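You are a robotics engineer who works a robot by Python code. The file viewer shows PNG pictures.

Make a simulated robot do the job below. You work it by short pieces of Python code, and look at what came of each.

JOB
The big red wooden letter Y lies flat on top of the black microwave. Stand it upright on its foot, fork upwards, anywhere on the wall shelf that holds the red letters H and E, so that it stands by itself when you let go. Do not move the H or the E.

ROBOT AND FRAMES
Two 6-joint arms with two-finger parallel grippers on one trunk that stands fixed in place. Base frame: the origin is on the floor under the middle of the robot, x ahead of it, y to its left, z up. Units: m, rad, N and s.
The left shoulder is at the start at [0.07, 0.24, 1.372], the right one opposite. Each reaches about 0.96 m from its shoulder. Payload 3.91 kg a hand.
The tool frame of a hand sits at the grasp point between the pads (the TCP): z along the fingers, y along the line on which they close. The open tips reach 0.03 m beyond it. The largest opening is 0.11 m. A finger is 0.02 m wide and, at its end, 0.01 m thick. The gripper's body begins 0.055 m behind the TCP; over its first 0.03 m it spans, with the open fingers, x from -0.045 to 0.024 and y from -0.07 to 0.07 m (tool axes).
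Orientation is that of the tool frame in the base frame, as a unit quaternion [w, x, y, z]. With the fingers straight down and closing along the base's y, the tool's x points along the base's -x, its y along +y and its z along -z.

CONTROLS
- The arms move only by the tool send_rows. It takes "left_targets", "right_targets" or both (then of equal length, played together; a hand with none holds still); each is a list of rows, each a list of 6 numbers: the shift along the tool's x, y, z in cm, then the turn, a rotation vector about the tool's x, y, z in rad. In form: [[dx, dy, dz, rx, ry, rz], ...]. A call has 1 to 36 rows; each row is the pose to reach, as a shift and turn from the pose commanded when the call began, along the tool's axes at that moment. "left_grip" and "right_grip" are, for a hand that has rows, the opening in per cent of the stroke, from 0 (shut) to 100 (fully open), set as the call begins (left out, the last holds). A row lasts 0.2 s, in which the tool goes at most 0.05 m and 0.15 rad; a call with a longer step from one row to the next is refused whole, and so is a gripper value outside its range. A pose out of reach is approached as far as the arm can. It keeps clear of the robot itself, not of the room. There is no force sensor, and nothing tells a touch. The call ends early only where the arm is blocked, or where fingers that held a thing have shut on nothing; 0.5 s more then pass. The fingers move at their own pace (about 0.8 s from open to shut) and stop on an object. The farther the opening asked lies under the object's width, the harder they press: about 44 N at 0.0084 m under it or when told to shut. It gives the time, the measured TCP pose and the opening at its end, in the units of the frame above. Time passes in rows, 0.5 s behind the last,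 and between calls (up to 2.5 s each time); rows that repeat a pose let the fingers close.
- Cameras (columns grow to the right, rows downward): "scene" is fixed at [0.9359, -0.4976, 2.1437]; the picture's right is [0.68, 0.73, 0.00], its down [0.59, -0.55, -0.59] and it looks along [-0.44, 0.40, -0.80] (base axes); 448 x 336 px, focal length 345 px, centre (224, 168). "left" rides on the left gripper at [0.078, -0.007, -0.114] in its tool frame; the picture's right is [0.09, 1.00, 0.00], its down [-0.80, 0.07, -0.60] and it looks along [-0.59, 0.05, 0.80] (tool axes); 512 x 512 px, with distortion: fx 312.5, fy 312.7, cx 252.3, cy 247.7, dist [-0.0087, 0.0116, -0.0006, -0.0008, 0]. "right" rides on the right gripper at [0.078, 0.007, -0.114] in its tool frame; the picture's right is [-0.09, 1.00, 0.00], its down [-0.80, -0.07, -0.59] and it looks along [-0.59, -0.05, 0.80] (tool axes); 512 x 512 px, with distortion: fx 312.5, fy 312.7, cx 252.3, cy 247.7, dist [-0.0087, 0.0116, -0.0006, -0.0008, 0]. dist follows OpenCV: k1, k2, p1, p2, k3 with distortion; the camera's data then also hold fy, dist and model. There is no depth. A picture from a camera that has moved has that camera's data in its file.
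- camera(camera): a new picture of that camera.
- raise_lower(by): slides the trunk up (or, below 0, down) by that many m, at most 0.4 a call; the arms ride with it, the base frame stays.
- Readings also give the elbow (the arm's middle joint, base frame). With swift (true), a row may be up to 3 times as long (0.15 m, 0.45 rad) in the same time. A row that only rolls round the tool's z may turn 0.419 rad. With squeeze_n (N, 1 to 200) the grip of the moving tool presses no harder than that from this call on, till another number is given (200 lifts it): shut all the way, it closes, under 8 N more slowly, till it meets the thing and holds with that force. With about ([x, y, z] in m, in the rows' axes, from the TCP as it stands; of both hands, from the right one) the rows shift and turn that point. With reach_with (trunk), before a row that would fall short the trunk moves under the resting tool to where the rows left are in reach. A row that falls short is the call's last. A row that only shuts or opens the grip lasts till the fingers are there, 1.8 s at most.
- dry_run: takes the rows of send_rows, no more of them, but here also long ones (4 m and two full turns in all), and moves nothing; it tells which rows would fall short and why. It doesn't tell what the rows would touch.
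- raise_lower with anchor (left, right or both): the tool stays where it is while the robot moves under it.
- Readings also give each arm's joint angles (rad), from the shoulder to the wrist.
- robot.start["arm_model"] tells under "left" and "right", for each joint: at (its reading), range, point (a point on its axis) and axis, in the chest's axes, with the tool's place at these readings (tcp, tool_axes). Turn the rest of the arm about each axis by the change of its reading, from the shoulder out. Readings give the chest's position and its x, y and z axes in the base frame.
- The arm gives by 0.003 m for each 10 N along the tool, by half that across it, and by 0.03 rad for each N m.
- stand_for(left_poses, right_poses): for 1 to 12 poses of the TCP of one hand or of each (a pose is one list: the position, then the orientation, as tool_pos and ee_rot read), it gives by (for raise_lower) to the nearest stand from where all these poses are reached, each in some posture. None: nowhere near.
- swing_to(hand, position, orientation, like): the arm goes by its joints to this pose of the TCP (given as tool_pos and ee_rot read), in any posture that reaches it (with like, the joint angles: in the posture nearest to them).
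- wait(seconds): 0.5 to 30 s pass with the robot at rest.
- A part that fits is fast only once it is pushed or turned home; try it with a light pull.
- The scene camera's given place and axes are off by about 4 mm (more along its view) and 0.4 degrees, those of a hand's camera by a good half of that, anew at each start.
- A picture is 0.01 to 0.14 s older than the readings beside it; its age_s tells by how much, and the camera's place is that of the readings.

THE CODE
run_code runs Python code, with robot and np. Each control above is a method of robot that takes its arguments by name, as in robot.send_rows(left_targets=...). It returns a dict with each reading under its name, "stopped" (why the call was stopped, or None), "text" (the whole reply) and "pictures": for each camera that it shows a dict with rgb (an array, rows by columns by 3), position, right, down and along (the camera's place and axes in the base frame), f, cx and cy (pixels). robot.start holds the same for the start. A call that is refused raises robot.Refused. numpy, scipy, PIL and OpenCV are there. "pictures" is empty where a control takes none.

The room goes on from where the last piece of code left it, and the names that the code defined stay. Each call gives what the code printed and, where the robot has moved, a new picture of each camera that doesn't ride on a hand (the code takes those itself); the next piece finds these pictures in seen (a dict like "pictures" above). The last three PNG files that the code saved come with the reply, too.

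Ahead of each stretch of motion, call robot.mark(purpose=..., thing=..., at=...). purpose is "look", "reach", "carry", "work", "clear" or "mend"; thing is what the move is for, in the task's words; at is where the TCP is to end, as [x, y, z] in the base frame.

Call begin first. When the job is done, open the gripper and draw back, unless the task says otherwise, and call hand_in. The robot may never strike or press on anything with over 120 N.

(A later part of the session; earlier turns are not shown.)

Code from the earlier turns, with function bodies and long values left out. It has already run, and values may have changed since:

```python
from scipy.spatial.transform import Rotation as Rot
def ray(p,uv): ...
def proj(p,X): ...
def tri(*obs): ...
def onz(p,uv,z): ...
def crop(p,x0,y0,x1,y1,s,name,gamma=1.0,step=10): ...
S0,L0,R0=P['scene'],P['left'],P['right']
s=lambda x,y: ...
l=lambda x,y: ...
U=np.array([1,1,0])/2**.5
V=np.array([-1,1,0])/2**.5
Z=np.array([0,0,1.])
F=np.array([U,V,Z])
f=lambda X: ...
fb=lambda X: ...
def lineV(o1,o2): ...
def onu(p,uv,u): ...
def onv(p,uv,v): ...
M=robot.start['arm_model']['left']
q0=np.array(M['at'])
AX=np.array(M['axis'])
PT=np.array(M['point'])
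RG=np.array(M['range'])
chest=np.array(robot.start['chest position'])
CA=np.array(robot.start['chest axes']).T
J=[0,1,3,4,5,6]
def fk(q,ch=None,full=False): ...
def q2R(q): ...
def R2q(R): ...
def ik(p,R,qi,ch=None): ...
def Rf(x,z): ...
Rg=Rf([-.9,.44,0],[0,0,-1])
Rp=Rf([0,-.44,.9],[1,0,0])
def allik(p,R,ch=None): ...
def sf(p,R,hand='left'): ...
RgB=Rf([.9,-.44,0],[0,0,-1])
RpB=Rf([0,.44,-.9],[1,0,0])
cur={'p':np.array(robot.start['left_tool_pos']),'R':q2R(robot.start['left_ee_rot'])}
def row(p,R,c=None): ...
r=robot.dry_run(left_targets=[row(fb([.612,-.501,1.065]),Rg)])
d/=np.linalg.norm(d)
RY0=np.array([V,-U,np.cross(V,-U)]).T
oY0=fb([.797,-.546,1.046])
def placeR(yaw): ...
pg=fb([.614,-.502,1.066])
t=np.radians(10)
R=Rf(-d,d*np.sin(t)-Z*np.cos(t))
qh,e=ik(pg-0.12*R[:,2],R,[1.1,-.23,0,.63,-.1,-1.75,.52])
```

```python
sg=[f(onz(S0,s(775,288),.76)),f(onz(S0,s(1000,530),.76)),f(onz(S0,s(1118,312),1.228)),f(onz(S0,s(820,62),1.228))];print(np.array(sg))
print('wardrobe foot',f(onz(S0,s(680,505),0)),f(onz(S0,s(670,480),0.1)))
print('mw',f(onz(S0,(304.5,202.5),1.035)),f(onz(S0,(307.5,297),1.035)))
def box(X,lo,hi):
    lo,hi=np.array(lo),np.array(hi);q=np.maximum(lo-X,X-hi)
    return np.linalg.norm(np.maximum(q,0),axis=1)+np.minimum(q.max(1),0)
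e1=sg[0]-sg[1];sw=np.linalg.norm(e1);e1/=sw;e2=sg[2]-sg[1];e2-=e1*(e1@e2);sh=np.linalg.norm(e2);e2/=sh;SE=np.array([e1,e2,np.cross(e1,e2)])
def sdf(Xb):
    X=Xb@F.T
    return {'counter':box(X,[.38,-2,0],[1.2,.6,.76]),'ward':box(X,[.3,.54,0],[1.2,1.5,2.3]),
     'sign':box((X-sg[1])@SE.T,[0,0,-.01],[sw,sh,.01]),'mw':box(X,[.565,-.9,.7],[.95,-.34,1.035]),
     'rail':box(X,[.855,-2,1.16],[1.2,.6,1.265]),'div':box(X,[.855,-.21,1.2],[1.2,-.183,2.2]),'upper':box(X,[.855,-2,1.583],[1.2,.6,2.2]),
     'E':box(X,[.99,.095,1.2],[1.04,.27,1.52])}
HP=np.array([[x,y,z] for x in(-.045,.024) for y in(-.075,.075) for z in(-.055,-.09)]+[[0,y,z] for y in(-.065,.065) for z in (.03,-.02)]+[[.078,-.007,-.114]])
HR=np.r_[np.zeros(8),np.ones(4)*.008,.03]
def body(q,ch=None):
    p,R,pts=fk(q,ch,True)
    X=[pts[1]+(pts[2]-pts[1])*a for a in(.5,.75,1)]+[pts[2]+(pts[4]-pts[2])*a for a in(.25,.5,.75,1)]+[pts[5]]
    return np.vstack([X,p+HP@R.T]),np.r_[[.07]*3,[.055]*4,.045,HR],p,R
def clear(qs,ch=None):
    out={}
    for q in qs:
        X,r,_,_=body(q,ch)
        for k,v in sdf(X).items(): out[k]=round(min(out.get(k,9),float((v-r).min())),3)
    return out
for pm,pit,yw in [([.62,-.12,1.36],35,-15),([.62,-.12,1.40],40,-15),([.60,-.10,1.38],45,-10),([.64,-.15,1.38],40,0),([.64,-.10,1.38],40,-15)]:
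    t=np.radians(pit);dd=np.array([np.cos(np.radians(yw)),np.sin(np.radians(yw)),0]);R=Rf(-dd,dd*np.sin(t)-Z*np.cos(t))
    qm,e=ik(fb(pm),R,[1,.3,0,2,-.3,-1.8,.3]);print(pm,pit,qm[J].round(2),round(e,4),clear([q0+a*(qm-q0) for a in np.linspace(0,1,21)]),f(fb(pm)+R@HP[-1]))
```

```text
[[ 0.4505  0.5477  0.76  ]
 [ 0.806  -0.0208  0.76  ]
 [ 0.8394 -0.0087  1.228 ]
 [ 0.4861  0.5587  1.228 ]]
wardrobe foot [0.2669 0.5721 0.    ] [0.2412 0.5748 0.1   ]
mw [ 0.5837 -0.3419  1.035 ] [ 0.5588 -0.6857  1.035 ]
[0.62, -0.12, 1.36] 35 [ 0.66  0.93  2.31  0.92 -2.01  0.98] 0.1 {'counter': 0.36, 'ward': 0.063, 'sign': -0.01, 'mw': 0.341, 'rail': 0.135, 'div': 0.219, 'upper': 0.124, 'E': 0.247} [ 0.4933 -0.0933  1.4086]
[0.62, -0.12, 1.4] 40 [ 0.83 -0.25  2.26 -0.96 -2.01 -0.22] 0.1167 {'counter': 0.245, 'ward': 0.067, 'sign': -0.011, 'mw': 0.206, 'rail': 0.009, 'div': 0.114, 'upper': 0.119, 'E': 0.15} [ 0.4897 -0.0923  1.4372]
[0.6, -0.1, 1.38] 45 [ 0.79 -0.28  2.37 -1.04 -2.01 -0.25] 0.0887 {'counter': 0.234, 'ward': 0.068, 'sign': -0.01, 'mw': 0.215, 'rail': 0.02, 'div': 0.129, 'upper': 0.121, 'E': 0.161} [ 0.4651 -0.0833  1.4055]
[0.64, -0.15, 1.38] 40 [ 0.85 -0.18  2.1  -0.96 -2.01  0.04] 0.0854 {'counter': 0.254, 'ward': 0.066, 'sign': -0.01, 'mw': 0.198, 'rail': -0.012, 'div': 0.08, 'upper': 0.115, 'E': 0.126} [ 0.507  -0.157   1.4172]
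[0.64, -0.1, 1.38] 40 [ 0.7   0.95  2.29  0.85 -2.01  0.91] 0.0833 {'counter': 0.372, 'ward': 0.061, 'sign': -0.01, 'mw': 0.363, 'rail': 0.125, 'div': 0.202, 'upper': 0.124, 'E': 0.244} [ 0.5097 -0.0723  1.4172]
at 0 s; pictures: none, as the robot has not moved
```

```python
from scipy.optimize import minimize
import time
Rs=q2R(robot.start['left_ee_rot']);ps=np.array(robot.start['left_tool_pos'])
camT={k:Rs.T@L0[k] for k in('right','down','along')};camT['position']=Rs.T@(L0['position']-ps);print(camT)
def camat(p,R):
    c={k:v for k,v in L0.items() if k!='rgb'}
    for k in('right','down','along'):c[k]=R@camT[k]
    c['position']=p+R@camT['position'];return c
KX=[np.array([[0,-a[2],a[1]],[a[2],0,-a[0]],[-a[1],a[0],0]])/max(np.linalg.norm(a),1e-9) for a in AX];KX2=[k@k for k in KX]
TCP0=np.array(M['tcp']);TA0=np.array(M['tool_axes']).T;I3=np.eye(3)
def fk(q,ch=None,full=False):
    ch=chest if ch is None else ch
    R=CA;t=ch;pts=[]
    for i in J:
        pts.append(R@PT[i]+t);a=q[i]-q0[i]
        Ri=I3+np.sin(a)*KX[i]+(1-np.cos(a))*KX2[i]
        t=t+R@(PT[i]-Ri@PT[i]);R=R@Ri
    return (R@TCP0+t,R@TA0,pts) if full else (R@TCP0+t,R@TA0)
t=np.radians(12);RgB=Rf(d,d*np.sin(t)-Z*np.cos(t))
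qh,e=ik(pg-0.10*RgB[:,2],RgB,[1.1,-.23,0,.63,-.1,-1.75,-2.6]);print(qh,e)
tg=[fb(x) for x in([.86,-.2,1.263],[1.0,.1,1.263],[.86,.08,1.263])]
def cost(x,show=False):
    q=np.zeros(7);q[J]=x;c=0;PP=[]
    for a in np.linspace(0,1,11):
        X,r,p,R=body(q0+a*(q-q0));PP.append(p)
        for k,v in sdf(X).items(): c+=300*(np.maximum(0,(.07 if k=='ward' else .13)-(v-r))**2).sum()
    PP=np.array(PP);e=PP[-1]-PP[0];tt=np.clip((PP-PP[0])@e/(e@e),0,1);dev=np.linalg.norm(PP-PP[0]-tt[:,None]*e,axis=1).max();sink=min(PP[0,2],PP[-1,2])-PP[:,2].min()
    c+=2000*(max(0,dev-.17)**2+max(0,sink-.03)**2)
    cam=camat(p,R);uv=np.array([proj(cam,g) for g in tg])
    for g in tg:
        w=g-cam['position'];ax=np.arctan2(w@cam['right'],w@cam['along']);ay=np.arctan2(w@cam['down'],w@cam['along'])
        c+=10*(max(0,abs(ax)-.55)**2+max(0,ay+.12)**2+max(0,-.6-ay)**2)
    c+=.05*((q-qh)**2*[4,4,0,3,1,1,.3]).sum()
    if show: print(q[J].round(2),'c',round(c,2),'dev',round(dev,3),round(sink,3),f(p),f(R[:,2]),f(R[:,0]),uv.round().tolist(),clear([q0+a*(q-q0) for a in np.linspace(0,1,21)]))
    return c
sols=[];t0=time.time()
for x0 in ([.8,.3,2.2,-.3,-1.6,-2.7],[.8,.3,2.2,.5,-1.6,-1.5],[.6,.3,2.2,-.3,-1.9,0],[.6,.7,2.2,.6,-1.9,-.5]):
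    r=minimize(cost,x0,bounds=[(a+.08,b-.08) for a,b in RG[J]],method='L-BFGS-B',options={'maxiter':60});cost(r.x,True);sols.append(r.x)
print(time.time()-t0)
```

```text
{'right': array([ 0.0877,  0.9961, -0.0003]), 'down': array([-0.8   ,  0.0704, -0.5959]), 'along': array([-0.5936,  0.0525,  0.803 ]), 'position': array([ 0.0779, -0.0078, -0.1139])}
[ 1.0281 -0.3033  0.      1.0512 -0.2853 -1.9066 -2.6834] 6.903507160709715e-10
[ 0.41  1.67  2.25  0.94 -1.45 -2.57] c 1.33 dev 0.054 0.028 [0.7154 0.0287 1.4204] [ 0.842  -0.1855 -0.5066] [ 0.2724 -0.6644  0.696 ] [[449.0, 32.0], [172.0, 151.0], [223.0, 214.0]] {'counter': 0.566, 'ward': 0.058, 'sign': 0.122, 'mw': 0.454, 'rail': 0.15, 'div': 0.207, 'upper': 0.122, 'E': 0.212}
[ 0.41  1.67  2.25  0.94 -1.45 -2.57] c 1.33 dev 0.054 0.028 [0.7154 0.0287 1.4204] [ 0.842  -0.1855 -0.5066] [ 0.2724 -0.6644  0.696 ] [[449.0, 32.0], [172.0, 151.0], [223.0, 214.0]] {'counter': 0.566, 'ward': 0.058, 'sign': 0.122, 'mw': 0.454, 'rail': 0.15, 'div': 0.207, 'upper': 0.122, 'E': 0.212}
[ 0.33  1.67  2.24  0.97 -1.43  0.52] c 1.4 dev 0.049 0.013 [0.7172 0.023  1.383 ] [ 0.7918 -0.1786 -0.5842] [-0.2943  0.7265 -0.621 ] [[136.0, 212.0], [384.0, 65.0], [330.0, 31.0]] {'counter': 0.548, 'ward': 0.063, 'sign': 0.126, 'mw': 0.424, 'rail': 0.129, 'div': 0.209, 'upper': 0.124, 'E': 0.205}
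[ 0.33  1.67  2.24  0.97 -1.43  0.52] c 1.4 dev 0.049 0.013 [0.7172 0.023  1.383 ] [ 0.7918 -0.1786 -0.5842] [-0.2943  0.7265 -0.621 ] [[136.0, 212.0], [384.0, 65.0], [330.0, 31.0]] {'counter': 0.548, 'ward': 0.063, 'sign': 0.126, 'mw': 0.424, 'rail': 0.129, 'div': 0.209, 'upper': 0.124, 'E': 0.205}
5.230510950088501
at 0 s; pictures: none, as the robot has not moved
```

```python
from scipy.special import comb
def bez(C,ts):
    n=len(C)-1;B=np.array([comb(n,i)*ts**i*(1-ts)**(n-i) for i in range(n+1)]).T;return B@np.array(C)
def full7(x):
    q=np.zeros(7);q[J]=x;return q
def selfd(X):
    return np.minimum(box(X,[-.12,-.18,1.13],[.16,.18,1.48]),box(X,[-.1,-.12,1.4],[.2,.12,1.8]))
W=np.array([3,3,0,2,1,1,.4])
def cost2(x,show=False):
    qm,c1,c2=[full7(x[6*i:6*i+6]) for i in range(3)]
    A=[q0+a*(qm-q0) for a in np.linspace(0,1,8)];B=bez([qm,c1,c2,qh],np.linspace(0,1,15))
    Q=np.vstack([A,B[1:]]);c=0;PP=[];XX=[];RR=[]
    for q in Q:
        X,r,p,R=body(q);PP.append(p);XX.append(X);RR.append(R)
    n=len(r);XX=np.array(XX);rr=np.tile(r,len(Q))
    for k,v in sdf(XX.reshape(-1,3)).items(): c+=300*(np.maximum(0,{'ward':.06,'mw':.08,'sign':.10}.get(k,.12)-(v-rr))**2).sum()
    c+=300*(np.maximum(0,.12-selfd(XX[:,5:].reshape(-1,3)))**2).sum()
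    PP=np.array(PP);sink=min(PP[0,2],PP[7,2])-PP[:8,2].min();c+=2000*max(0,sink-.02)**2
    cam=camat(PP[7],RR[7]);uv=np.array([proj(cam,g) for g in tg])
    for g in tg:
        w=g-cam['position'];ax=np.arctan2(w@cam['right'],w@cam['along']);ay=np.arctan2(w@cam['down'],w@cam['along'])
        c+=10*(max(0,abs(ax)-.6)**2+max(0,ay+.05)**2+max(0,-.62-ay)**2)
    c+=1.0*(np.diff(Q,axis=0)**2*W).sum()+60*(np.diff(PP,axis=0)**2).sum()+1.0*(np.diff(np.array(RR),axis=0)**2).sum()
    if show:
        print(qm[J].round(2),'c',round(c,2),round(sink,3),uv.round().tolist(),clear(Q))
        for q,p,R in list(zip(Q,PP,RR))[1::2]: print('   ',q[J].round(2),f(p).round(2),f(R[:,2]).round(2),f(R[:,0]).round(2))
    return c
sols=[];t0=time.time()
bd=[(a+.08,b-.08) for a,b in RG[J]]*3;bd[1]=(.3,1.05)
for x0 in ([.1,.9,2.2,.9,-1.2,-2.0],[.1,.9,2.2,1.5,-1,-0.5]):
    x0=np.array(x0);x0=np.r_[x0,x0+(qh[J]-x0)/3,x0+(qh[J]-x0)*2/3]
    r=minimize(cost2,x0,bounds=bd,method='L-BFGS-B',options={'maxiter':80});cost2(r.x,True);sols.append(r.x)
print(time.time()-t0)
```

```text
[ 1.46  1.05  1.99  1.07 -1.93 -2.15] c 10.82 0.0 [[173.0, 236.0], [-43.0, 160.0], [-7.0, 247.0]] {'counter': 0.339, 'ward': 0.038, 'sign': 0.057, 'mw': 0.091, 'rail': 0.144, 'div': 0.118, 'upper': 0.111, 'E': 0.23}
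    [ 0.22  2.21  1.81  2.2  -1.5  -0.19] [0.66 0.07 1.47] [ 0.11 -0.1  -0.99] [-0.39  0.91 -0.14]
    [ 0.63  1.82  1.87  1.82 -1.64 -0.84] [0.69 0.11 1.49] [ 0.35 -0.31 -0.88] [ 0.36  0.91 -0.18]
    [ 1.05  1.44  1.93  1.44 -1.79 -1.5 ] [0.7  0.08 1.55] [ 0.59 -0.51 -0.63] [0.77 0.59 0.25]
    [ 1.46  1.05  1.99  1.07 -1.93 -2.15] [0.66 0.05 1.67] [ 0.74 -0.63 -0.25] [0.53 0.31 0.79]
    [ 1.42  0.76  1.93  0.92 -1.93 -2.2 ] [ 0.67 -0.06  1.65] [ 0.61 -0.74 -0.27] [0.61 0.23 0.76]
    [ 1.34  0.52  1.89  0.76 -1.93 -2.29] [ 0.68 -0.17  1.6 ] [ 0.52 -0.78 -0.34] [0.67 0.13 0.73]
    [ 1.23  0.31  1.83  0.57 -1.93 -2.41] [ 0.68 -0.26  1.53] [ 0.45 -0.77 -0.45] [0.72 0.02 0.7 ]
    [ 1.12  0.12  1.74  0.37 -1.92 -2.53] [ 0.68 -0.33  1.44] [ 0.39 -0.7  -0.59] [ 0.77 -0.1   0.63]
    [ 1.03 -0.03  1.59  0.15 -1.92 -2.63] [ 0.67 -0.39  1.34] [ 0.32 -0.57 -0.75] [ 0.82 -0.22  0.52]
    [ 0.99 -0.17  1.37 -0.06 -1.91 -2.69] [ 0.64 -0.45  1.24] [ 0.24 -0.37 -0.9 ] [ 0.87 -0.34  0.37]
    [ 1.03 -0.3   1.05 -0.29 -1.91 -2.68] [ 0.6  -0.49  1.16] [ 0.19 -0.09 -0.98] [ 0.88 -0.43  0.21]
[-0.26  0.32  2.43  2.15  0.52 -1.51] c 17.21 0.005 [[335.0, 58.0], [499.0, 220.0], [481.0, 254.0]] {'counter': 0.156, 'ward': 0.072, 'sign': 0.003, 'mw': 0.078, 'rail': 0.126, 'div': 0.171, 'upper': 0.124, 'E': 0.245}
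    [-0.02  2.1   1.87  2.36 -1.15 -0.1 ] [ 0.66 -0.01  1.35] [-0.1  -0.34 -0.93] [-0.5   0.83 -0.25]
    [-0.1   1.51  2.06  2.29 -0.6  -0.57] [ 0.62 -0.11  1.24] [-0.16 -0.89 -0.43] [-0.29  0.46 -0.84]
    [-0.18  0.91  2.25  2.22 -0.04 -1.04] [ 0.57 -0.15  1.24] [ 0.21 -0.95  0.22] [-0.19 -0.26 -0.95]
    [-0.26  0.32  2.43  2.15  0.52 -1.51] [ 0.56 -0.09  1.23] [ 0.81 -0.46  0.37] [ 0.02 -0.59 -0.8 ]
    [-0.13  0.33  2.23  1.83  0.12 -1.49] [ 0.58 -0.16  1.23] [ 0.56 -0.67  0.48] [ 0.28 -0.39 -0.88]
    [ 0.05  0.29  2.08  1.54 -0.32 -1.54] [ 0.58 -0.25  1.22] [ 0.28 -0.88  0.39] [ 0.54 -0.19 -0.82]
    [ 0.26  0.22  1.94  1.27 -0.76 -1.66] [ 0.58 -0.32  1.21] [ 0.06 -0.99  0.12] [ 0.78 -0.03 -0.62]
    [ 0.48  0.11  1.8   0.97 -1.18 -1.84] [ 0.59 -0.39  1.2 ] [-0.03 -0.97 -0.22] [ 0.94  0.04 -0.34]
    [ 0.69 -0.02  1.62  0.63 -1.54 -2.07] [ 0.6  -0.43  1.19] [-0.03 -0.83 -0.56] [ 1.    0.   -0.06]
    [ 0.88 -0.16  1.38  0.22 -1.79 -2.36] [ 0.6  -0.47  1.18] [ 0.03 -0.54 -0.84] [ 0.98 -0.16  0.14]
    [ 1.03 -0.3   1.05 -0.29 -1.91 -2.68] [ 0.6  -0.49  1.16] [ 0.19 -0.09 -0.98] [ 0.88 -0.43  0.21]
9.028085947036743
at 0 s; pictures: none, as the robot has not moved
```

```python
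tg=[fb(x) for x in([.86,-.2,1.263],[1.0,.12,1.263],[.86,.10,1.263])]*6
bd[1]=(.3,1.0);bd[0]=(0,1.42);bd[5]=(-2.85,2.85)
x0=np.array([1.35,.7,2.0,.3,-1.9,-2.7]);x0=np.r_[x0,x0+(qh[J]-x0)/3,x0+(qh[J]-x0)*2/3]
r=minimize(cost2,x0,bounds=bd,method='L-BFGS-B',options={'maxiter':100});tg=tg[:3];cost2(r.x,True);xs=r.x
qm=full7(xs[:6])
for a in np.linspace(0,1,11):
    q=q0+a*(qm-q0);p,R,pts=fk(q,full=True);print(f(pts[2]).round(3),f(pts[4]).round(3),f(p).round(3),clear([q]))
print(robot.stand_for(left_poses=[[float(x) for x in list(p)+R2q(R)]])['text'])
```

```text
[ 1.24  1.    2.07  0.84 -1.93 -2.23] c 12.74 0.002 [[227.0, 242.0], [-6.0, 158.0], [17.0, 250.0]] {'counter': 0.339, 'ward': 0.045, 'sign': 0.029, 'mw': 0.091, 'rail': 0.147, 'div': 0.119, 'upper': 0.108, 'E': 0.218}
    [ 0.19  2.2   1.82  2.17 -1.5  -0.2 ] [0.67 0.07 1.45] [ 0.11 -0.06 -0.99] [-0.37  0.92 -0.1 ]
    [ 0.54  1.8   1.9   1.73 -1.64 -0.87] [0.7  0.1  1.45] [ 0.36 -0.21 -0.91] [ 0.39  0.92 -0.06]
    [ 0.89  1.4   1.99  1.28 -1.79 -1.55] [0.72 0.06 1.49] [ 0.63 -0.38 -0.68] [0.74 0.56 0.37]
    [ 1.24  1.    2.07  0.84 -1.93 -2.23] [0.7  0.01 1.59] [ 0.81 -0.49 -0.32] [0.48 0.24 0.84]
    [ 1.2   0.56  2.06  0.49 -1.93 -2.33] [ 0.69 -0.13  1.56] [ 0.75 -0.6  -0.28] [0.51 0.26 0.82]
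    [ 1.15  0.26  2.    0.24 -1.93 -2.44] [ 0.68 -0.23  1.52] [ 0.68 -0.64 -0.35] [0.59 0.2  0.78]
    [ 1.09  0.07  1.89  0.08 -1.93 -2.55] [ 0.67 -0.3   1.46] [ 0.61 -0.62 -0.49] [0.68 0.08 0.73]
    [ 1.04 -0.05  1.73 -0.02 -1.92 -2.64] [ 0.67 -0.36  1.38] [ 0.51 -0.55 -0.66] [ 0.76 -0.08  0.65]
    [ 1.   -0.13  1.54 -0.1  -1.92 -2.7 ] [ 0.66 -0.41  1.3 ] [ 0.39 -0.43 -0.81] [ 0.82 -0.24  0.52]
    [ 1.   -0.2   1.31 -0.18 -1.91 -2.72] [ 0.64 -0.45  1.22] [ 0.27 -0.27 -0.92] [ 0.86 -0.36  0.36]
    [ 1.03 -0.3   1.05 -0.29 -1.91 -2.68] [ 0.6  -0.49  1.16] [ 0.19 -0.09 -0.98] [ 0.88 -0.43  0.21]
[0.427 0.306 1.674] [0.653 0.028 1.64 ] [0.654 0.027 1.45 ] {'counter': 0.652, 'ward': 0.164, 'sign': 0.194, 'mw': 0.494, 'rail': 0.212, 'div': 0.237, 'upper': 0.124, 'E': 0.256}
[0.432 0.356 1.633] [0.649 0.068 1.641] [0.663 0.06  1.452] {'counter': 0.651, 'ward': 0.114, 'sign': 0.192, 'mw': 0.523, 'rail': 0.2, 'div': 0.266, 'upper': 0.117, 'E': 0.246}
[0.442 0.393 1.584] [0.645 0.1   1.637] [0.673 0.083 1.45 ] {'counter': 0.644, 'ward': 0.077, 'sign': 0.193, 'mw': 0.546, 'rail': 0.192, 'div': 0.267, 'upper': 0.117, 'E': 0.241}
[0.456 0.417 1.531] [0.639 0.123 1.631] [0.685 0.096 1.448] {'counter': 0.623, 'ward': 0.053, 'sign': 0.199, 'mw': 0.561, 'rail': 0.19, 'div': 0.266, 'upper': 0.122, 'E': 0.227}
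[0.474 0.425 1.477] [0.633 0.136 1.624] [0.696 0.099 1.448] {'counter': 0.595, 'ward': 0.045, 'sign': 0.182, 'mw': 0.569, 'rail': 0.194, 'div': 0.262, 'upper': 0.117, 'E': 0.219}
[0.497 0.418 1.426] [0.625 0.142 1.618] [0.707 0.093 1.454] {'counter': 0.57, 'ward': 0.052, 'sign': 0.135, 'mw': 0.572, 'rail': 0.206, 'div': 0.245, 'upper': 0.113, 'E': 0.218}
[0.522 0.398 1.383] [0.616 0.14  1.617] [0.716 0.08  1.467] {'counter': 0.547, 'ward': 0.072, 'sign': 0.09, 'mw': 0.572, 'rail': 0.202, 'div': 0.224, 'upper': 0.116, 'E': 0.226}
[0.549 0.365 1.348] [0.604 0.134 1.619] [0.72  0.063 1.487] {'counter': 0.518, 'ward': 0.105, 'sign': 0.055, 'mw': 0.577, 'rail': 0.201, 'div': 0.204, 'upper': 0.116, 'E': 0.242}
[0.575 0.321 1.325] [0.588 0.124 1.627] [0.72  0.043 1.516] {'counter': 0.495, 'ward': 0.149, 'sign': 0.034, 'mw': 0.588, 'rail': 0.216, 'div': 0.189, 'upper': 0.113, 'E': 0.244}
[0.598 0.269 1.316] [0.568 0.112 1.639] [0.712 0.024 1.552] {'counter': 0.486, 'ward': 0.201, 'sign': 0.029, 'mw': 0.567, 'rail': 0.192, 'div': 0.184, 'upper': 0.124, 'E': 0.238}
[0.617 0.212 1.32 ] [0.542 0.101 1.655] [0.696 0.008 1.594] {'counter': 0.49, 'ward': 0.258, 'sign': 0.04, 'mw': 0.539, 'rail': 0.175, 'div': 0.19, 'upper': 0.108, 'E': 0.247}
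by: 0.0
at 0 s; pictures: scene
```

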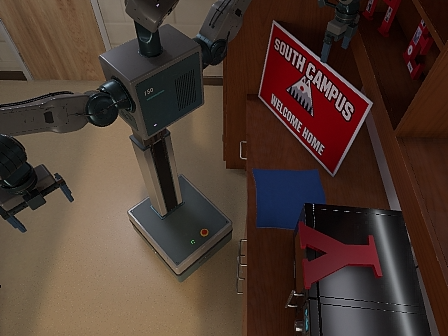

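```python
for x in ([1.5,.95,1.85,.45,-1.92,-2.55],[1.5,1.0,1.9,.6,-1.92,-2.5],[1.48,1.0,1.8,.7,-1.92,-2.5],[1.48,1.0,1.95,.6,-1.92,-2.5],[1.45,1.1,1.9,.7,-1.92,-2.4],[1.45,1.15,1.9,.8,-1.92,-2.3],[1.45,1.15,1.9,.8,-1.92,-2.1]):
    qm=full7(x);p,R,pts=fk(qm,full=True);cam=camat(p,R)
    print(x,f(p).round(3),f(R[:,2]).round(2),f(cam['position']).round(2),[proj(cam,g).round().tolist() for g in tg],clear([q0+a*(qm-q0) for a in np.linspace(0,1,31)]))
crop(S0,190,0,448,120,5,'a.png',0.55)
```

```text
[1.5, 0.95, 1.85, 0.45, -1.92, -2.55] [0.745 0.109 1.7  ] [ 0.96 -0.25 -0.16] [0.66 0.17 1.78] [[269.0, 362.0], [109.0, 278.0], [110.0, 354.0]] {'counter': 0.513, 'ward': 0.039, 'sign': 0.051, 'mw': 0.494, 'rail': 0.185, 'div': 0.236, 'upper': 0.031, 'E': 0.168}
[1.5, 1.0, 1.9, 0.6, -1.92, -2.5] [0.72  0.106 1.701] [ 0.93 -0.33 -0.14] [0.64 0.18 1.78] [[258.0, 342.0], [93.0, 271.0], [101.0, 345.0]] {'counter': 0.519, 'ward': 0.038, 'sign': 0.056, 'mw': 0.494, 'rail': 0.189, 'div': 0.237, 'upper': 0.053, 'E': 0.187}
[1.48, 1.0, 1.8, 0.7, -1.92, -2.5] [0.749 0.093 1.681] [ 0.88 -0.41 -0.25] [0.68 0.17 1.77] [[255.0, 311.0], [78.0, 243.0], [92.0, 322.0]] {'counter': 0.517, 'ward': 0.038, 'sign': 0.054, 'mw': 0.494, 'rail': 0.187, 'div': 0.221, 'upper': 0.042, 'E': 0.178}
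[1.48, 1.0, 1.95, 0.6, -1.92, -2.5] [0.709 0.097 1.697] [ 0.94 -0.33 -0.11] [0.62 0.17 1.78] [[261.0, 342.0], [93.0, 275.0], [102.0, 347.0]] {'counter': 0.517, 'ward': 0.038, 'sign': 0.054, 'mw': 0.494, 'rail': 0.187, 'div': 0.236, 'upper': 0.062, 'E': 0.193}
[1.45, 1.1, 1.9, 0.7, -1.92, -2.4] [0.724 0.126 1.682] [ 0.93 -0.32 -0.2 ] [0.64 0.2  1.77] [[266.0, 328.0], [108.0, 247.0], [114.0, 320.0]] {'counter': 0.524, 'ward': 0.036, 'sign': 0.061, 'mw': 0.494, 'rail': 0.196, 'div': 0.237, 'upper': 0.059, 'E': 0.193}
[1.45, 1.15, 1.9, 0.8, -1.92, -2.3] [0.715 0.134 1.679] [ 0.91 -0.36 -0.22] [0.64 0.21 1.76] [[251.0, 313.0], [95.0, 226.0], [101.0, 300.0]] {'counter': 0.53, 'ward': 0.034, 'sign': 0.066, 'mw': 0.494, 'rail': 0.203, 'div': 0.237, 'upper': 0.067, 'E': 0.201}
[1.45, 1.15, 1.9, 0.8, -1.92, -2.1] [0.715 0.134 1.679] [ 0.91 -0.36 -0.22] [0.64 0.23 1.75] [[211.0, 310.0], [61.0, 195.0], [56.0, 275.0]] {'counter': 0.53, 'ward': 0.034, 'sign': 0.066, 'mw': 0.494, 'rail': 0.203, 'div': 0.237, 'upper': 0.062, 'E': 0.198}
at 0 s; pictures: a.png
```

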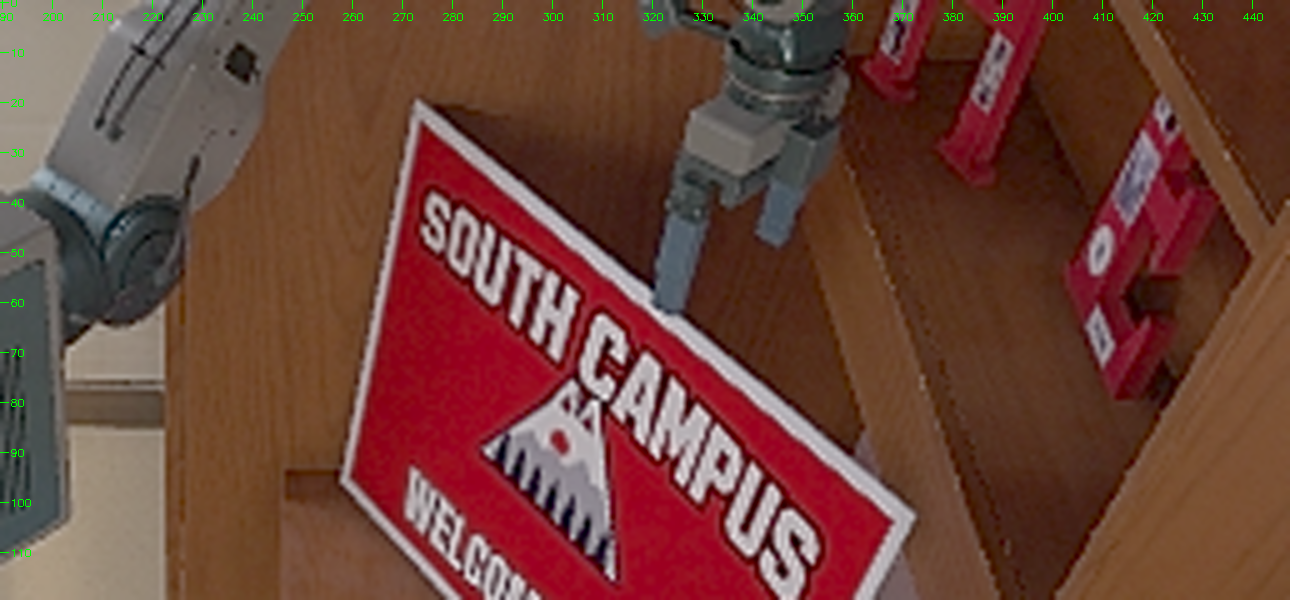

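```python
qm=full7([1.42,1.15,1.9,.95,-1.90,-2.25]);p,R,pts=fk(qm,full=True);cam=camat(p,R)
cl=clear([q0+a*(qm-q0) for a in np.linspace(0,1,31)])
print(f(p),[proj(cam,g).round().tolist() for g in tg],cl)
def snap(name=None,g=0.7):
    r=robot.camera(camera='left');p=r['pictures']['left']
    if name: crop(p,0,0,512,340,2,name,g,20)
    return p
if cl['sign']>.05 and cl['upper']>.07:
    robot.mark(purpose='reach',thing='red wooden letter Y',at=[float(x) for x in pg])
    last=robot.swing_to(hand='left',position=[float(x) for x in p],orientation=[float(x) for x in R2q(R)],like=[float(x) for x in qm])
    print(last['text']);cur={'p':p,'R':q2R(R2q(R))}
    L1=snap('a.png')
```

```text
[0.7088 0.1038 1.6646] [[232.0, 276.0], [54.0, 193.0], [69.0, 274.0]] {'counter': 0.527, 'ward': 0.035, 'sign': 0.063, 'mw': 0.494, 'rail': 0.201, 'div': 0.237, 'upper': 0.079, 'E': 0.209}
Traceback (most recent call last):
  File "code14", line 11, in <module>
    last=robot.swing_to(hand='left',position=[float(x) for x in p],orientation=[float(x) for x in R2q(R)],like=[float(x) for x in qm])
Refused: it found no way there; nothing moved
at 0 s; pictures: scene
```

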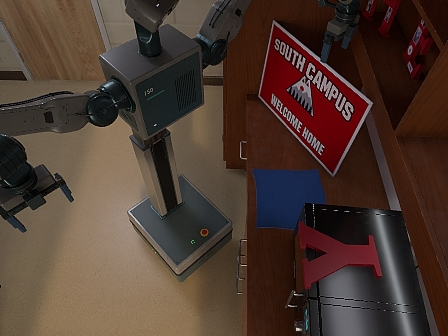

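```python
cur={'p':np.array(robot.start['left_tool_pos']),'R':q2R(robot.start['left_ee_rot'])}
Q=[q0+a*(qm-q0) for a in np.linspace(0,1,25)[1:]]
rows=[row(*fk(q)) for q in Q]
r=robot.dry_run(left_targets=rows);print(r['text']);print({k:v for k,v in r.items() if k not in('text','pictures')})
for q in (qh,qm):
    print(robot.dry_run(left_targets=[row(*fk(q))])['text'])
print(robot.dry_run(left_targets=[row(pg,RgB)])['text'])
```

```text
every row is in reach
{'stopped': None, 'every row is in reach': ''}
left hand would fall short: row 1 (row 1: joint 2 at its end (1 is at the shoulder); short by 0.528 m and 2.496 rad; another posture of the arm reaches the last pose; with reach_with the robot looks for a place from which the rows are in reach)
every row is in reach
left hand would fall short: row 1 (row 1: joint 2 at its end (1 is at the shoulder); short by 0.575 m and 2.478 rad; another posture of the arm reaches the last pose; with reach_with the robot looks for a place from which the rows are in reach)
at 0 s; pictures: scene
```

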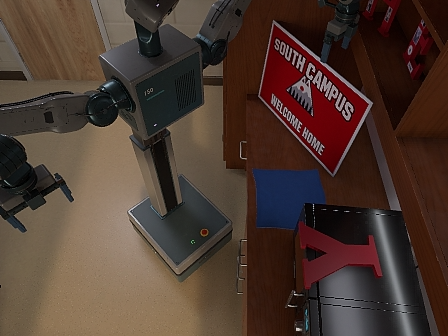

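```python
for x in ([1.28,1.25,1.9,1.15,-1.7,-1.9],[1.25,1.25,2.0,1.15,-1.7,-2.0],[1.3,1.2,2.0,1.3,-1.65,-1.9],[1.2,1.3,2.0,1.3,-1.6,-2.0]):
    q=full7(x);p,R,pts=fk(q,full=True);cam=camat(p,R)
    print(x,f(p).round(3),f(R[:,2]).round(2),f(cam['position']).round(2),[proj(cam,g).round().tolist() for g in tg],clear([q0+a*(q-q0) for a in np.linspace(0,1,31)]))
B=bez([qm,full7([1.45,.4,1.9,.5,-1.9,-2.4]),full7([1.0,-.05,1.7,0,-1.9,-2.7]),qh],np.linspace(0,1,13)[1:])
for n in (20,22,24):
    Q=[q0+a*(qm-q0) for a in np.linspace(0,1,n+1)[1:]]+list(B)
    print(n,robot.dry_run(left_targets=[row(*fk(q)) for q in Q])['text'])
```

```text
[1.28, 1.25, 1.9, 1.15, -1.7, -1.9] [0.715 0.077 1.643] [ 0.76 -0.59 -0.28] [0.68 0.19 1.71] [[164.0, 238.0], [-66.0, 89.0], [-49.0, 204.0]] {'counter': 0.524, 'ward': 0.036, 'sign': 0.061, 'mw': 0.494, 'rail': 0.209, 'div': 0.232, 'upper': 0.078, 'E': 0.209}
[1.25, 1.25, 2.0, 1.15, -1.7, -2.0] [0.689 0.056 1.632] [ 0.76 -0.6  -0.26] [0.65 0.16 1.71] [[183.0, 237.0], [-53.0, 126.0], [-25.0, 228.0]] {'counter': 0.52, 'ward': 0.037, 'sign': 0.057, 'mw': 0.494, 'rail': 0.208, 'div': 0.226, 'upper': 0.102, 'E': 0.225}
[1.3, 1.2, 2.0, 1.3, -1.65, -1.9] [0.657 0.025 1.645] [ 0.62 -0.75 -0.23] [0.64 0.14 1.71] [[108.0, 191.0], [-303.0, 17.0], [-199.0, 177.0]] {'counter': 0.52, 'ward': 0.037, 'sign': 0.057, 'mw': 0.494, 'rail': 0.204, 'div': 0.223, 'upper': 0.116, 'E': 0.236}
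[1.2, 1.3, 2.0, 1.3, -1.6, -2.0] [0.677 0.04  1.623] [ 0.67 -0.69 -0.28] [0.65 0.15 1.71] [[162.0, 208.0], [-130.0, 93.0], [-74.0, 211.0]] {'counter': 0.521, 'ward': 0.037, 'sign': 0.058, 'mw': 0.494, 'rail': 0.208, 'div': 0.223, 'upper': 0.114, 'E': 0.234}
20 every row is in reach
22 every row is in reach
24 every row is in reach
at 0 s; pictures: scene
```

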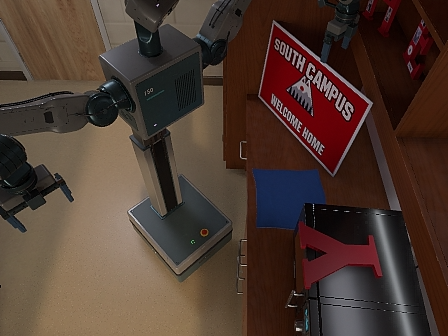

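```python
qm=full7([1.25,1.25,2.0,1.15,-1.7,-2.0]);p,R,pts=fk(qm,full=True)
robot.mark(purpose='reach',thing='red wooden letter Y',at=[float(x) for x in pg])
try:
    last=robot.swing_to(hand='left',position=[float(x) for x in p],orientation=[float(x) for x in R2q(R)],like=[float(x) for x in qm])
    print(last['text']);cur={'p':p,'R':q2R(R2q(R))}
    L1=snap('a.png')
except robot.Refused as e: print('refused',e)
```

```text
refused it found no way there; nothing moved
at 0 s; pictures: scene
```

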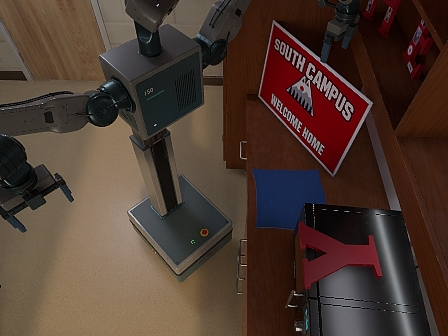

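```python
for x in ([.4,1.85,2.2,1.0,-1.45,-2.5],[.35,1.85,2.15,1.15,-1.45,-2.3],[.3,1.88,2.15,1.2,-1.45,-2.2],[.3,1.88,2.15,1.2,-1.45,-1.9],[.35,1.88,2.15,1.15,-1.45,-1.9]):
    q=full7(x);p,R,pts=fk(q,full=True);cam=camat(p,R)
    print(x,f(pts[2]).round(3),f(p).round(3),f(R[:,2]).round(2),f(cam['position']).round(2),[proj(cam,g).round().tolist() for g in tg],clear([q0+a*(q-q0) for a in np.linspace(0,1,31)]))
```

```text
[0.4, 1.85, 2.2, 1.0, -1.45, -2.5] [0.48  0.417 1.484] [0.725 0.062 1.46 ] [ 0.87 -0.05 -0.49] [0.66 0.02 1.57] [[544.0, 44.0], [225.0, 148.0], [270.0, 216.0]] {'counter': 0.599, 'ward': 0.053, 'sign': 0.151, 'mw': 0.494, 'rail': 0.17, 'div': 0.219, 'upper': 0.122, 'E': 0.208}
[0.35, 1.85, 2.15, 1.15, -1.45, -2.3] [0.484 0.413 1.485] [0.727 0.063 1.425] [ 0.77 -0.04 -0.64] [0.69 0.04 1.55] [[536.0, 43.0], [183.0, 77.0], [227.0, 171.0]] {'counter': 0.599, 'ward': 0.057, 'sign': 0.139, 'mw': 0.482, 'rail': 0.159, 'div': 0.216, 'upper': 0.119, 'E': 0.211}
[0.3, 1.88, 2.15, 1.2, -1.45, -2.2] [0.483 0.409 1.497] [0.723 0.063 1.407] [ 0.73 -0.01 -0.69] [0.69 0.04 1.54] [[560.0, 24.0], [176.0, 34.0], [218.0, 142.0]] {'counter': 0.593, 'ward': 0.061, 'sign': 0.132, 'mw': 0.47, 'rail': 0.152, 'div': 0.217, 'upper': 0.122, 'E': 0.22}
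[0.3, 1.88, 2.15, 1.2, -1.45, -1.9] [0.483 0.409 1.497] [0.723 0.063 1.407] [ 0.73 -0.01 -0.69] [0.69 0.06 1.54] [[520.0, 124.0], [194.0, 8.0], [213.0, 130.0]] {'counter': 0.589, 'ward': 0.061, 'sign': 0.128, 'mw': 0.476, 'rail': 0.151, 'div': 0.207, 'upper': 0.122, 'E': 0.228}
[0.35, 1.88, 2.15, 1.15, -1.45, -1.9] [0.479 0.414 1.496] [0.727 0.067 1.434] [ 0.78 -0.02 -0.62] [0.69 0.07 1.57] [[490.0, 164.0], [202.0, 59.0], [217.0, 165.0]] {'counter': 0.601, 'ward': 0.056, 'sign': 0.141, 'mw': 0.494, 'rail': 0.163, 'div': 0.206, 'upper': 0.121, 'E': 0.224}
at 0 s; pictures: none, as the robot has not moved
```

```python
q1=full7([.37,1.88,2.17,1.27,-1.5,-1.95]);p,R,pts=fk(q1,full=True);cam=camat(p,R)
print(f(pts[2]).round(3),f(p).round(3),[proj(cam,g).round().tolist() for g in tg],clear([q0+a*(q1-q0) for a in np.linspace(0,1,31)]))
off=ps-fk(q0)[0];p=p+off
try:
    last=robot.swing_to(hand='left',position=[float(x) for x in p],orientation=[float(x) for x in R2q(R)],like=[float(x) for x in q1])
    print(last['text']);cur={'p':p,'R':q2R(R2q(R))}
    L1=snap('a.png')
except robot.Refused as e: print('refused',e)
```

```text
[0.477 0.415 1.496] [0.704 0.068 1.42 ] [[514.0, 99.0], [194.0, -5.0], [216.0, 115.0]] {'counter': 0.599, 'ward': 0.055, 'sign': 0.142, 'mw': 0.488, 'rail': 0.167, 'div': 0.223, 'upper': 0.123, 'E': 0.239}
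t: 3.1
left_tool_pos: [0.4524, 0.5461, 1.4181]
left_ee_rot: [-0.161, 0.876, 0.293, 0.347]
left_opening: 0.1098
left_joint angles: [0.365, 1.883, 0.0, 2.168, 1.269, -1.496, -1.95]
left_elbow: [0.042, 0.6299, 1.4983]
right_tool_pos: [0.3519, -0.5303, 1.4395]
right_ee_rot: [-0.002, 0.0, 1.0, 0.001]
right_opening: 0.1103
right_joint angles: [0.456, 1.929, 0.0, 1.909, 2.056, -1.888, 0.333]
right_elbow: [0.0247, -0.6229, 1.5102]
trunk travel left (down, up): [-0.867, 0.073]
chest position: [0.0021, 0.0003, 1.3716]
chest axes: [[1.0, 0.0, -0.0014], [0.0, 1.0, 0.0002], [0.0014, -0.0002, 1.0]]
at 3 s; pictures: scene, a.png
```

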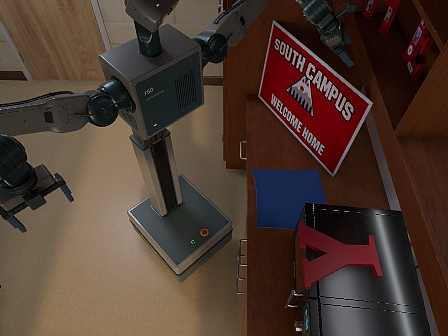

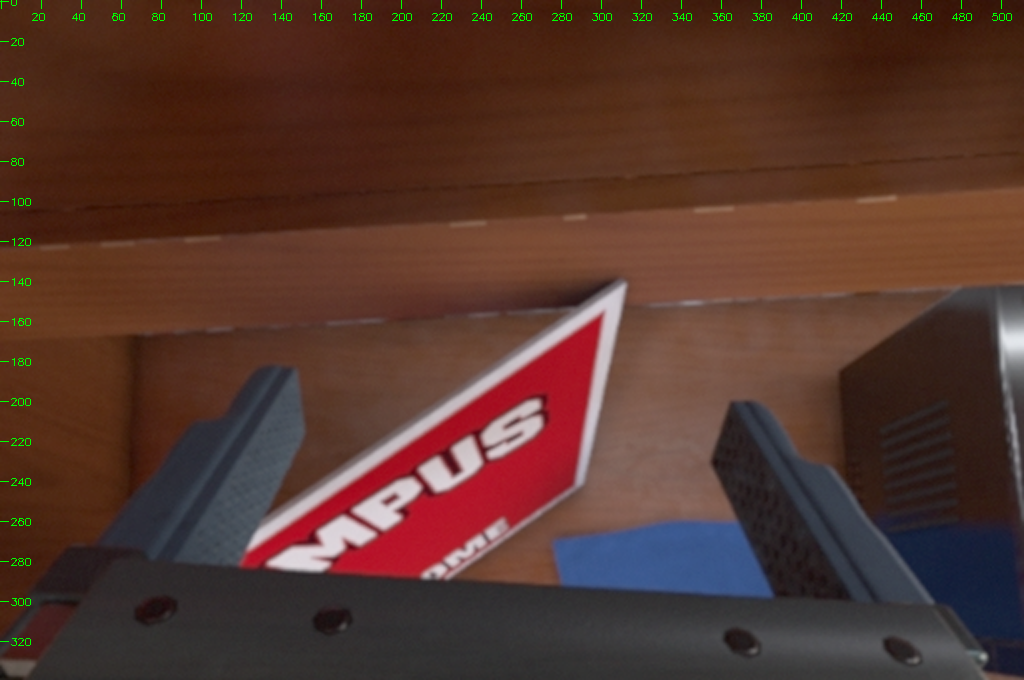

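```python
S1=seen['scene']
print('rail top',lineV((S0,(374,76)),(L1,(233,111))),lineV((S0,(395,136)),(L1,(438,99))),lineV((L0,(366,265)),(L1,(356,104))))
print('rail bot',lineV((S0,(362,85)),(L1,(235,156))),lineV((L0,(380,200)),(L1,(235,156))))
X,e=tri((L0,(331.5,247)),(L1,(313,139.5)));print('sign',f(X),e)
X,e=tri((S0,(372.5,103)),(L1,(313,139.5)));print('sign',f(X),e)
print('counter left end',f(onz(L1,(66,170),.76)),f(onz(L1,(66,230),.76)))
crop(S1,190,0,448,120,5,'a.png',0.55)
q1=np.array(last['left_joint angles'])
for x in ([1.25,1.25,2.0,1.15,-1.7,-2.0],[1.4,1.0,2.1,1.0,-1.8,-2.1],[1.45,.9,2.1,.9,-1.85,-2.2],[1.5,.7,2.1,.8,-1.85,-2.2],[1.3,1.2,2.15,1.1,-1.85,-2.1]):
    q=full7(x);p,R,pts=fk(q,full=True);cam=camat(p,R)
    print(x,f(pts[2]).round(3),f(p).round(3),f(R[:,2]).round(2),f(cam['position']).round(2),[proj(cam,g).round().tolist() for g in tg],clear([q1+a*(q-q1) for a in np.linspace(0,1,31)]))
```

```text
rail top (array([ 0.6627, -0.2915,  1.5789]), array([0.6627, 0.0637, 1.5789])) (array([ 0.729 , -0.3993,  1.475 ]), array([0.729, 0.012, 1.475])) (array([0.8373, 0.0307, 1.3047]), array([ 0.8373, -0.0292,  1.3047]))
rail bot (array([0.8818, 0.2304, 1.1197]), array([0.8818, 0.0871, 1.1197])) (array([0.8365, 0.0786, 1.2164]), array([0.8365, 0.0822, 1.2164]))
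sign [0.8341 0.0005 1.2509] [0.0016230180030453367, 0.0016230180030450945]
sign [ 0.8426 -0.0055  1.2295] [0.0022843999712799006, 0.002284399971279585]
counter left end [1.035  0.5628 0.76  ] [0.8693 0.5559 0.76  ]
[1.25, 1.25, 2.0, 1.15, -1.7, -2.0] [0.586 0.304 1.35 ] [0.689 0.056 1.632] [ 0.76 -0.6  -0.26] [0.65 0.16 1.71] [[183.0, 237.0], [-53.0, 126.0], [-25.0, 228.0]] {'counter': 0.519, 'ward': 0.049, 'sign': 0.056, 'mw': 0.488, 'rail': 0.177, 'div': 0.213, 'upper': 0.11, 'E': 0.236}
[1.4, 1.0, 2.1, 1.0, -1.8, -2.1] [0.62  0.208 1.354] [0.638 0.004 1.666] [ 0.73 -0.68 -0.1 ] [0.59 0.11 1.74] [[127.0, 259.0], [-177.0, 187.0], [-130.0, 288.0]] {'counter': 0.502, 'ward': 0.05, 'sign': 0.041, 'mw': 0.488, 'rail': 0.177, 'div': 0.206, 'upper': 0.125, 'E': 0.241}
[1.45, 0.9, 2.1, 0.9, -1.85, -2.2] [0.627 0.167 1.361] [ 0.632 -0.008  1.681] [ 0.74 -0.67 -0.06] [0.58 0.1  1.75] [[124.0, 280.0], [-174.0, 229.0], [-131.0, 324.0]] {'counter': 0.495, 'ward': 0.051, 'sign': 0.036, 'mw': 0.488, 'rail': 0.176, 'div': 0.201, 'upper': 0.118, 'E': 0.236}
[1.5, 0.7, 2.1, 0.8, -1.85, -2.2] [0.629 0.085 1.37 ] [ 0.606 -0.06   1.705] [ 0.66 -0.75  0.03] [0.57 0.06 1.76] [[41.0, 294.0], [-534.0, 255.0], [-425.0, 393.0]] {'counter': 0.479, 'ward': 0.052, 'sign': 0.023, 'mw': 0.471, 'rail': 0.168, 'div': 0.185, 'upper': 0.117, 'E': 0.232}
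[1.3, 1.2, 2.15, 1.1, -1.85, -2.1] [0.595 0.286 1.352] [0.641 0.047 1.621] [ 0.79 -0.55 -0.26] [0.59 0.14 1.71] [[213.0, 231.0], [-0.0, 160.0], [28.0, 240.0]] {'counter': 0.517, 'ward': 0.049, 'sign': 0.054, 'mw': 0.488, 'rail': 0.177, 'div': 0.221, 'upper': 0.143, 'E': 0.249}
at 3 s; pictures: a.png
```

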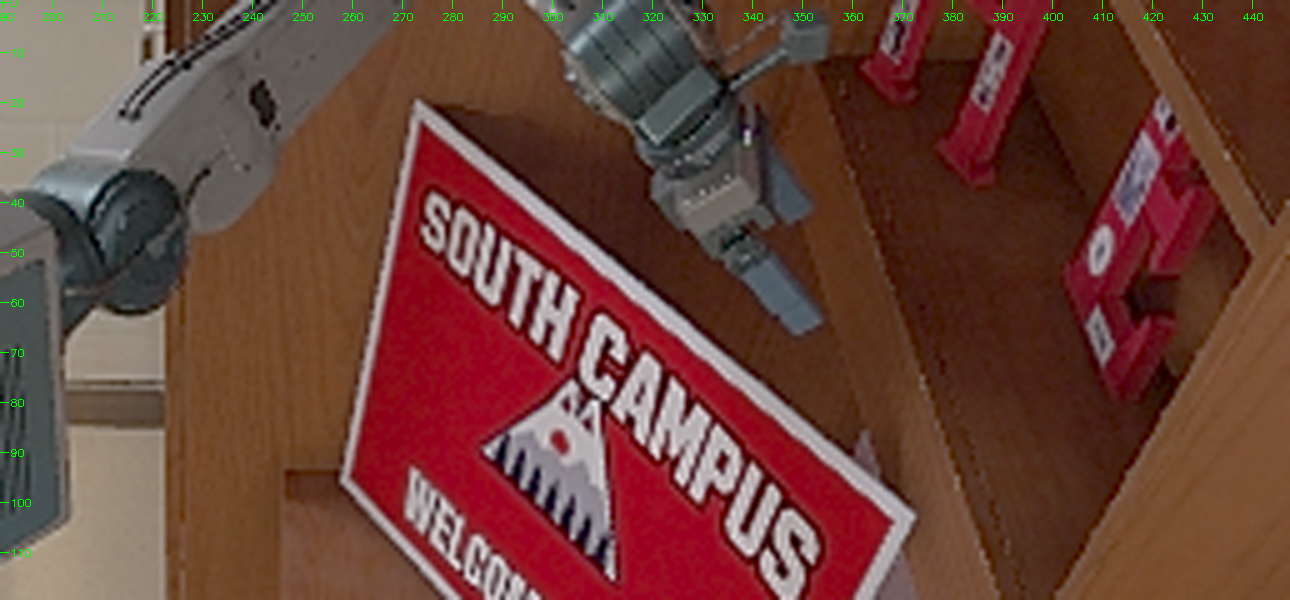

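```python
print(onv(S1,(353,12),.56),onv(S1,(393,12),.56))
q2=full7([1.33,1.25,2.15,1.1,-1.85,-2.1]);p,R,pts=fk(q2,full=True);cam=camat(p,R)
print(f(pts[2]).round(3),f(p).round(3),[proj(cam,g).round().tolist() for g in tg],clear([q1+a*(q2-q1) for a in np.linspace(0,1,31)]))
off=np.array(last['left_tool_pos'])-fk(q1)[0];print(off)
try:
    last=robot.swing_to(hand='left',position=[float(x) for x in p],orientation=[float(x) for x in R2q(R)],like=[float(x) for x in q2])
    print(last['text']);cur={'p':p,'R':q2R(R2q(R))}
    L2=snap('a.png')
except robot.Refused as e: print('refused',e)
```

```text
[0.8549 0.56   1.2772] [1.039  0.56   1.2811]
[0.587 0.304 1.361] [0.637 0.071 1.635] [[224.0, 245.0], [29.0, 175.0], [52.0, 249.0]] {'counter': 0.526, 'ward': 0.048, 'sign': 0.063, 'mw': 0.488, 'rail': 0.177, 'div': 0.222, 'upper': 0.142, 'E': 0.249}
[ 0.0017 -0.     -0.0016]
t: 5.1
left_tool_pos: [0.4024, 0.4989, 1.6343]
left_ee_rot: [0.076, 0.735, 0.27, 0.617]
left_opening: 0.1098
left_joint angles: [0.899, 1.895, 0.0, 2.15, 1.389, -1.173, -1.878]
left_elbow: [-0.0185, 0.6295, 1.4705]
right_tool_pos: [0.352, -0.5301, 1.4395]
right_ee_rot: [-0.002, 0.0, 1.0, 0.001]
right_opening: 0.1103
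right_joint angles: [0.454, 1.93, 0.0, 1.909, 2.056, -1.885, 0.333]
right_elbow: [0.0255, -0.6221, 1.5112]
trunk travel left (down, up): [-0.867, 0.073]
chest position: [0.0018, 0.0005, 1.3716]
chest axes: [[1.0, 0.0, -0.0012], [0.0, 1.0, 0.0001], [0.0012, -0.0001, 1.0]]
at 5 s; pictures: scene, a.png
```

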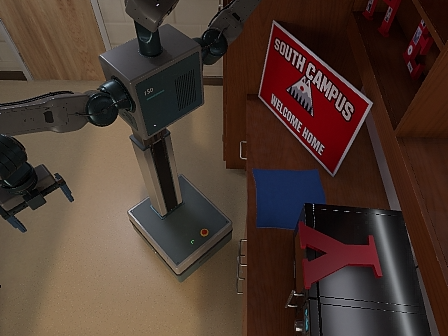

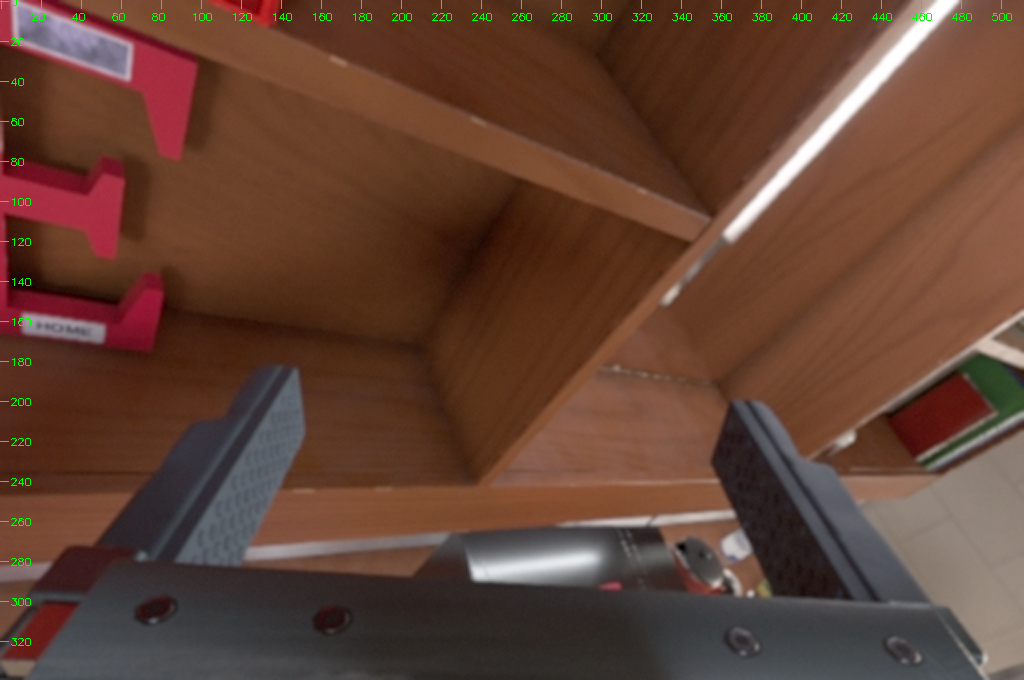

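```python
qc=np.array(last['left_joint angles']);print(np.array(last['left_tool_pos'])-fk(qc)[0],cur['p']-fk(qc)[0],Rot.from_matrix(cur['R']@fk(qc)[1].T).as_rotvec())
from scipy.interpolate import PchipInterpolator,CubicSpline
WP=np.array([qc,full7([1.12,1.57,2.15,1.3,-1.55,-2.0]),full7([1.27,1.2,2.15,1.15,-1.82,-2.1]),full7([1.28,.75,2.1,.9,-1.9,-2.2]),full7([1.13,.25,1.9,.5,-1.9,-2.4]),full7([1.0,-.1,1.5,.05,-1.9,-2.63]),qh])
TS=[0,.13,.27,.42,.6,.8,1]
sp=CubicSpline(TS,WP,bc_type='natural')
Q=sp(np.linspace(0,1,31)[1:]);print(clear(Q))
for q in Q[::3]: print(q[J].round(2),f(fk(q)[0]).round(3),clear([q])['sign'])
for n in (24,30,36):
  for dy in (-.002,-.001,0,.001,.002,.003):
    Q=sp(np.linspace(0,1,n+1)[1:])
    print(n,dy,robot.dry_run(left_targets=[row(fk(q)[0]+[.0017,dy,-.0016],fk(q)[1]) for q in Q])['text'][:130])
crop(L2,0,100,140,200,8,'a.png',.7);crop(L2,190,80,380,260,6,'b.png',.7)
```

```text
[ 0.0023 -0.0012 -0.001 ] [ 0.      0.0001 -0.0004] [-0.0031  0.     -0.0001]
{'counter': 0.338, 'ward': 0.019, 'sign': 0.049, 'mw': 0.091, 'rail': 0.145, 'div': 0.136, 'upper': 0.144, 'E': 0.294}
[ 0.96  1.81  2.15  1.37 -1.27 -1.91] [0.638 0.078 1.631] 0.159
[ 1.12  1.56  2.15  1.3  -1.56 -2.  ] [0.639 0.082 1.619] 0.096
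[ 1.24  1.3   2.15  1.2  -1.77 -2.08] [0.639 0.053 1.612] 0.063
[ 1.29  1.01  2.14  1.06 -1.87 -2.14] [ 0.642 -0.013  1.608] 0.049
[ 1.27  0.71  2.09  0.87 -1.9  -2.21] [ 0.647 -0.106  1.593] 0.068
[ 1.19  0.42  1.99  0.66 -1.9  -2.32] [ 0.658 -0.209  1.543] 0.136
[ 1.1   0.18  1.84  0.42 -1.9  -2.44] [ 0.669 -0.305  1.458] 0.222
[ 1.03 -0.01  1.65  0.19 -1.9  -2.57] [ 0.668 -0.381  1.355] 0.293
[ 1.   -0.14  1.43 -0.01 -1.9  -2.65] [ 0.65  -0.435  1.262] 0.348
[ 1.01 -0.24  1.2  -0.18 -1.9  -2.68] [ 0.62  -0.473  1.197] 0.388
24 -0.002 every row is in reach
24 -0.001 every row is in reach
24 0 every row is in reach
24 0.001 every row is in reach
24 0.002 every row is in reach
24 0.003 left hand would fall short: row 3 (row 3: the arm can't take that pose from this posture; short by 0.004 m and 0.017 rad; another 
30 -0.002 every row is in reach
30 -0.001 every row is in reach
30 0 every row is in reach
30 0.001 every row is in reach
30 0.002 every row is in reach
30 0.003 every row is in reach
36 -0.002 every row is in reach
36 -0.001 every row is in reach
36 0 every row is in reach
36 0.001 every row is in reach
36 0.002 every row is in reach
36 0.003 left hand would fall short: row 5, 18, 19, 20, 21, 22, 23, 24, 25, 26, 27, 28, 29, 30, 31, 32, 33, 34, 35, 36 (row 5: the arm can'
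at 5 s; pictures: scene, a.png, b.png
```

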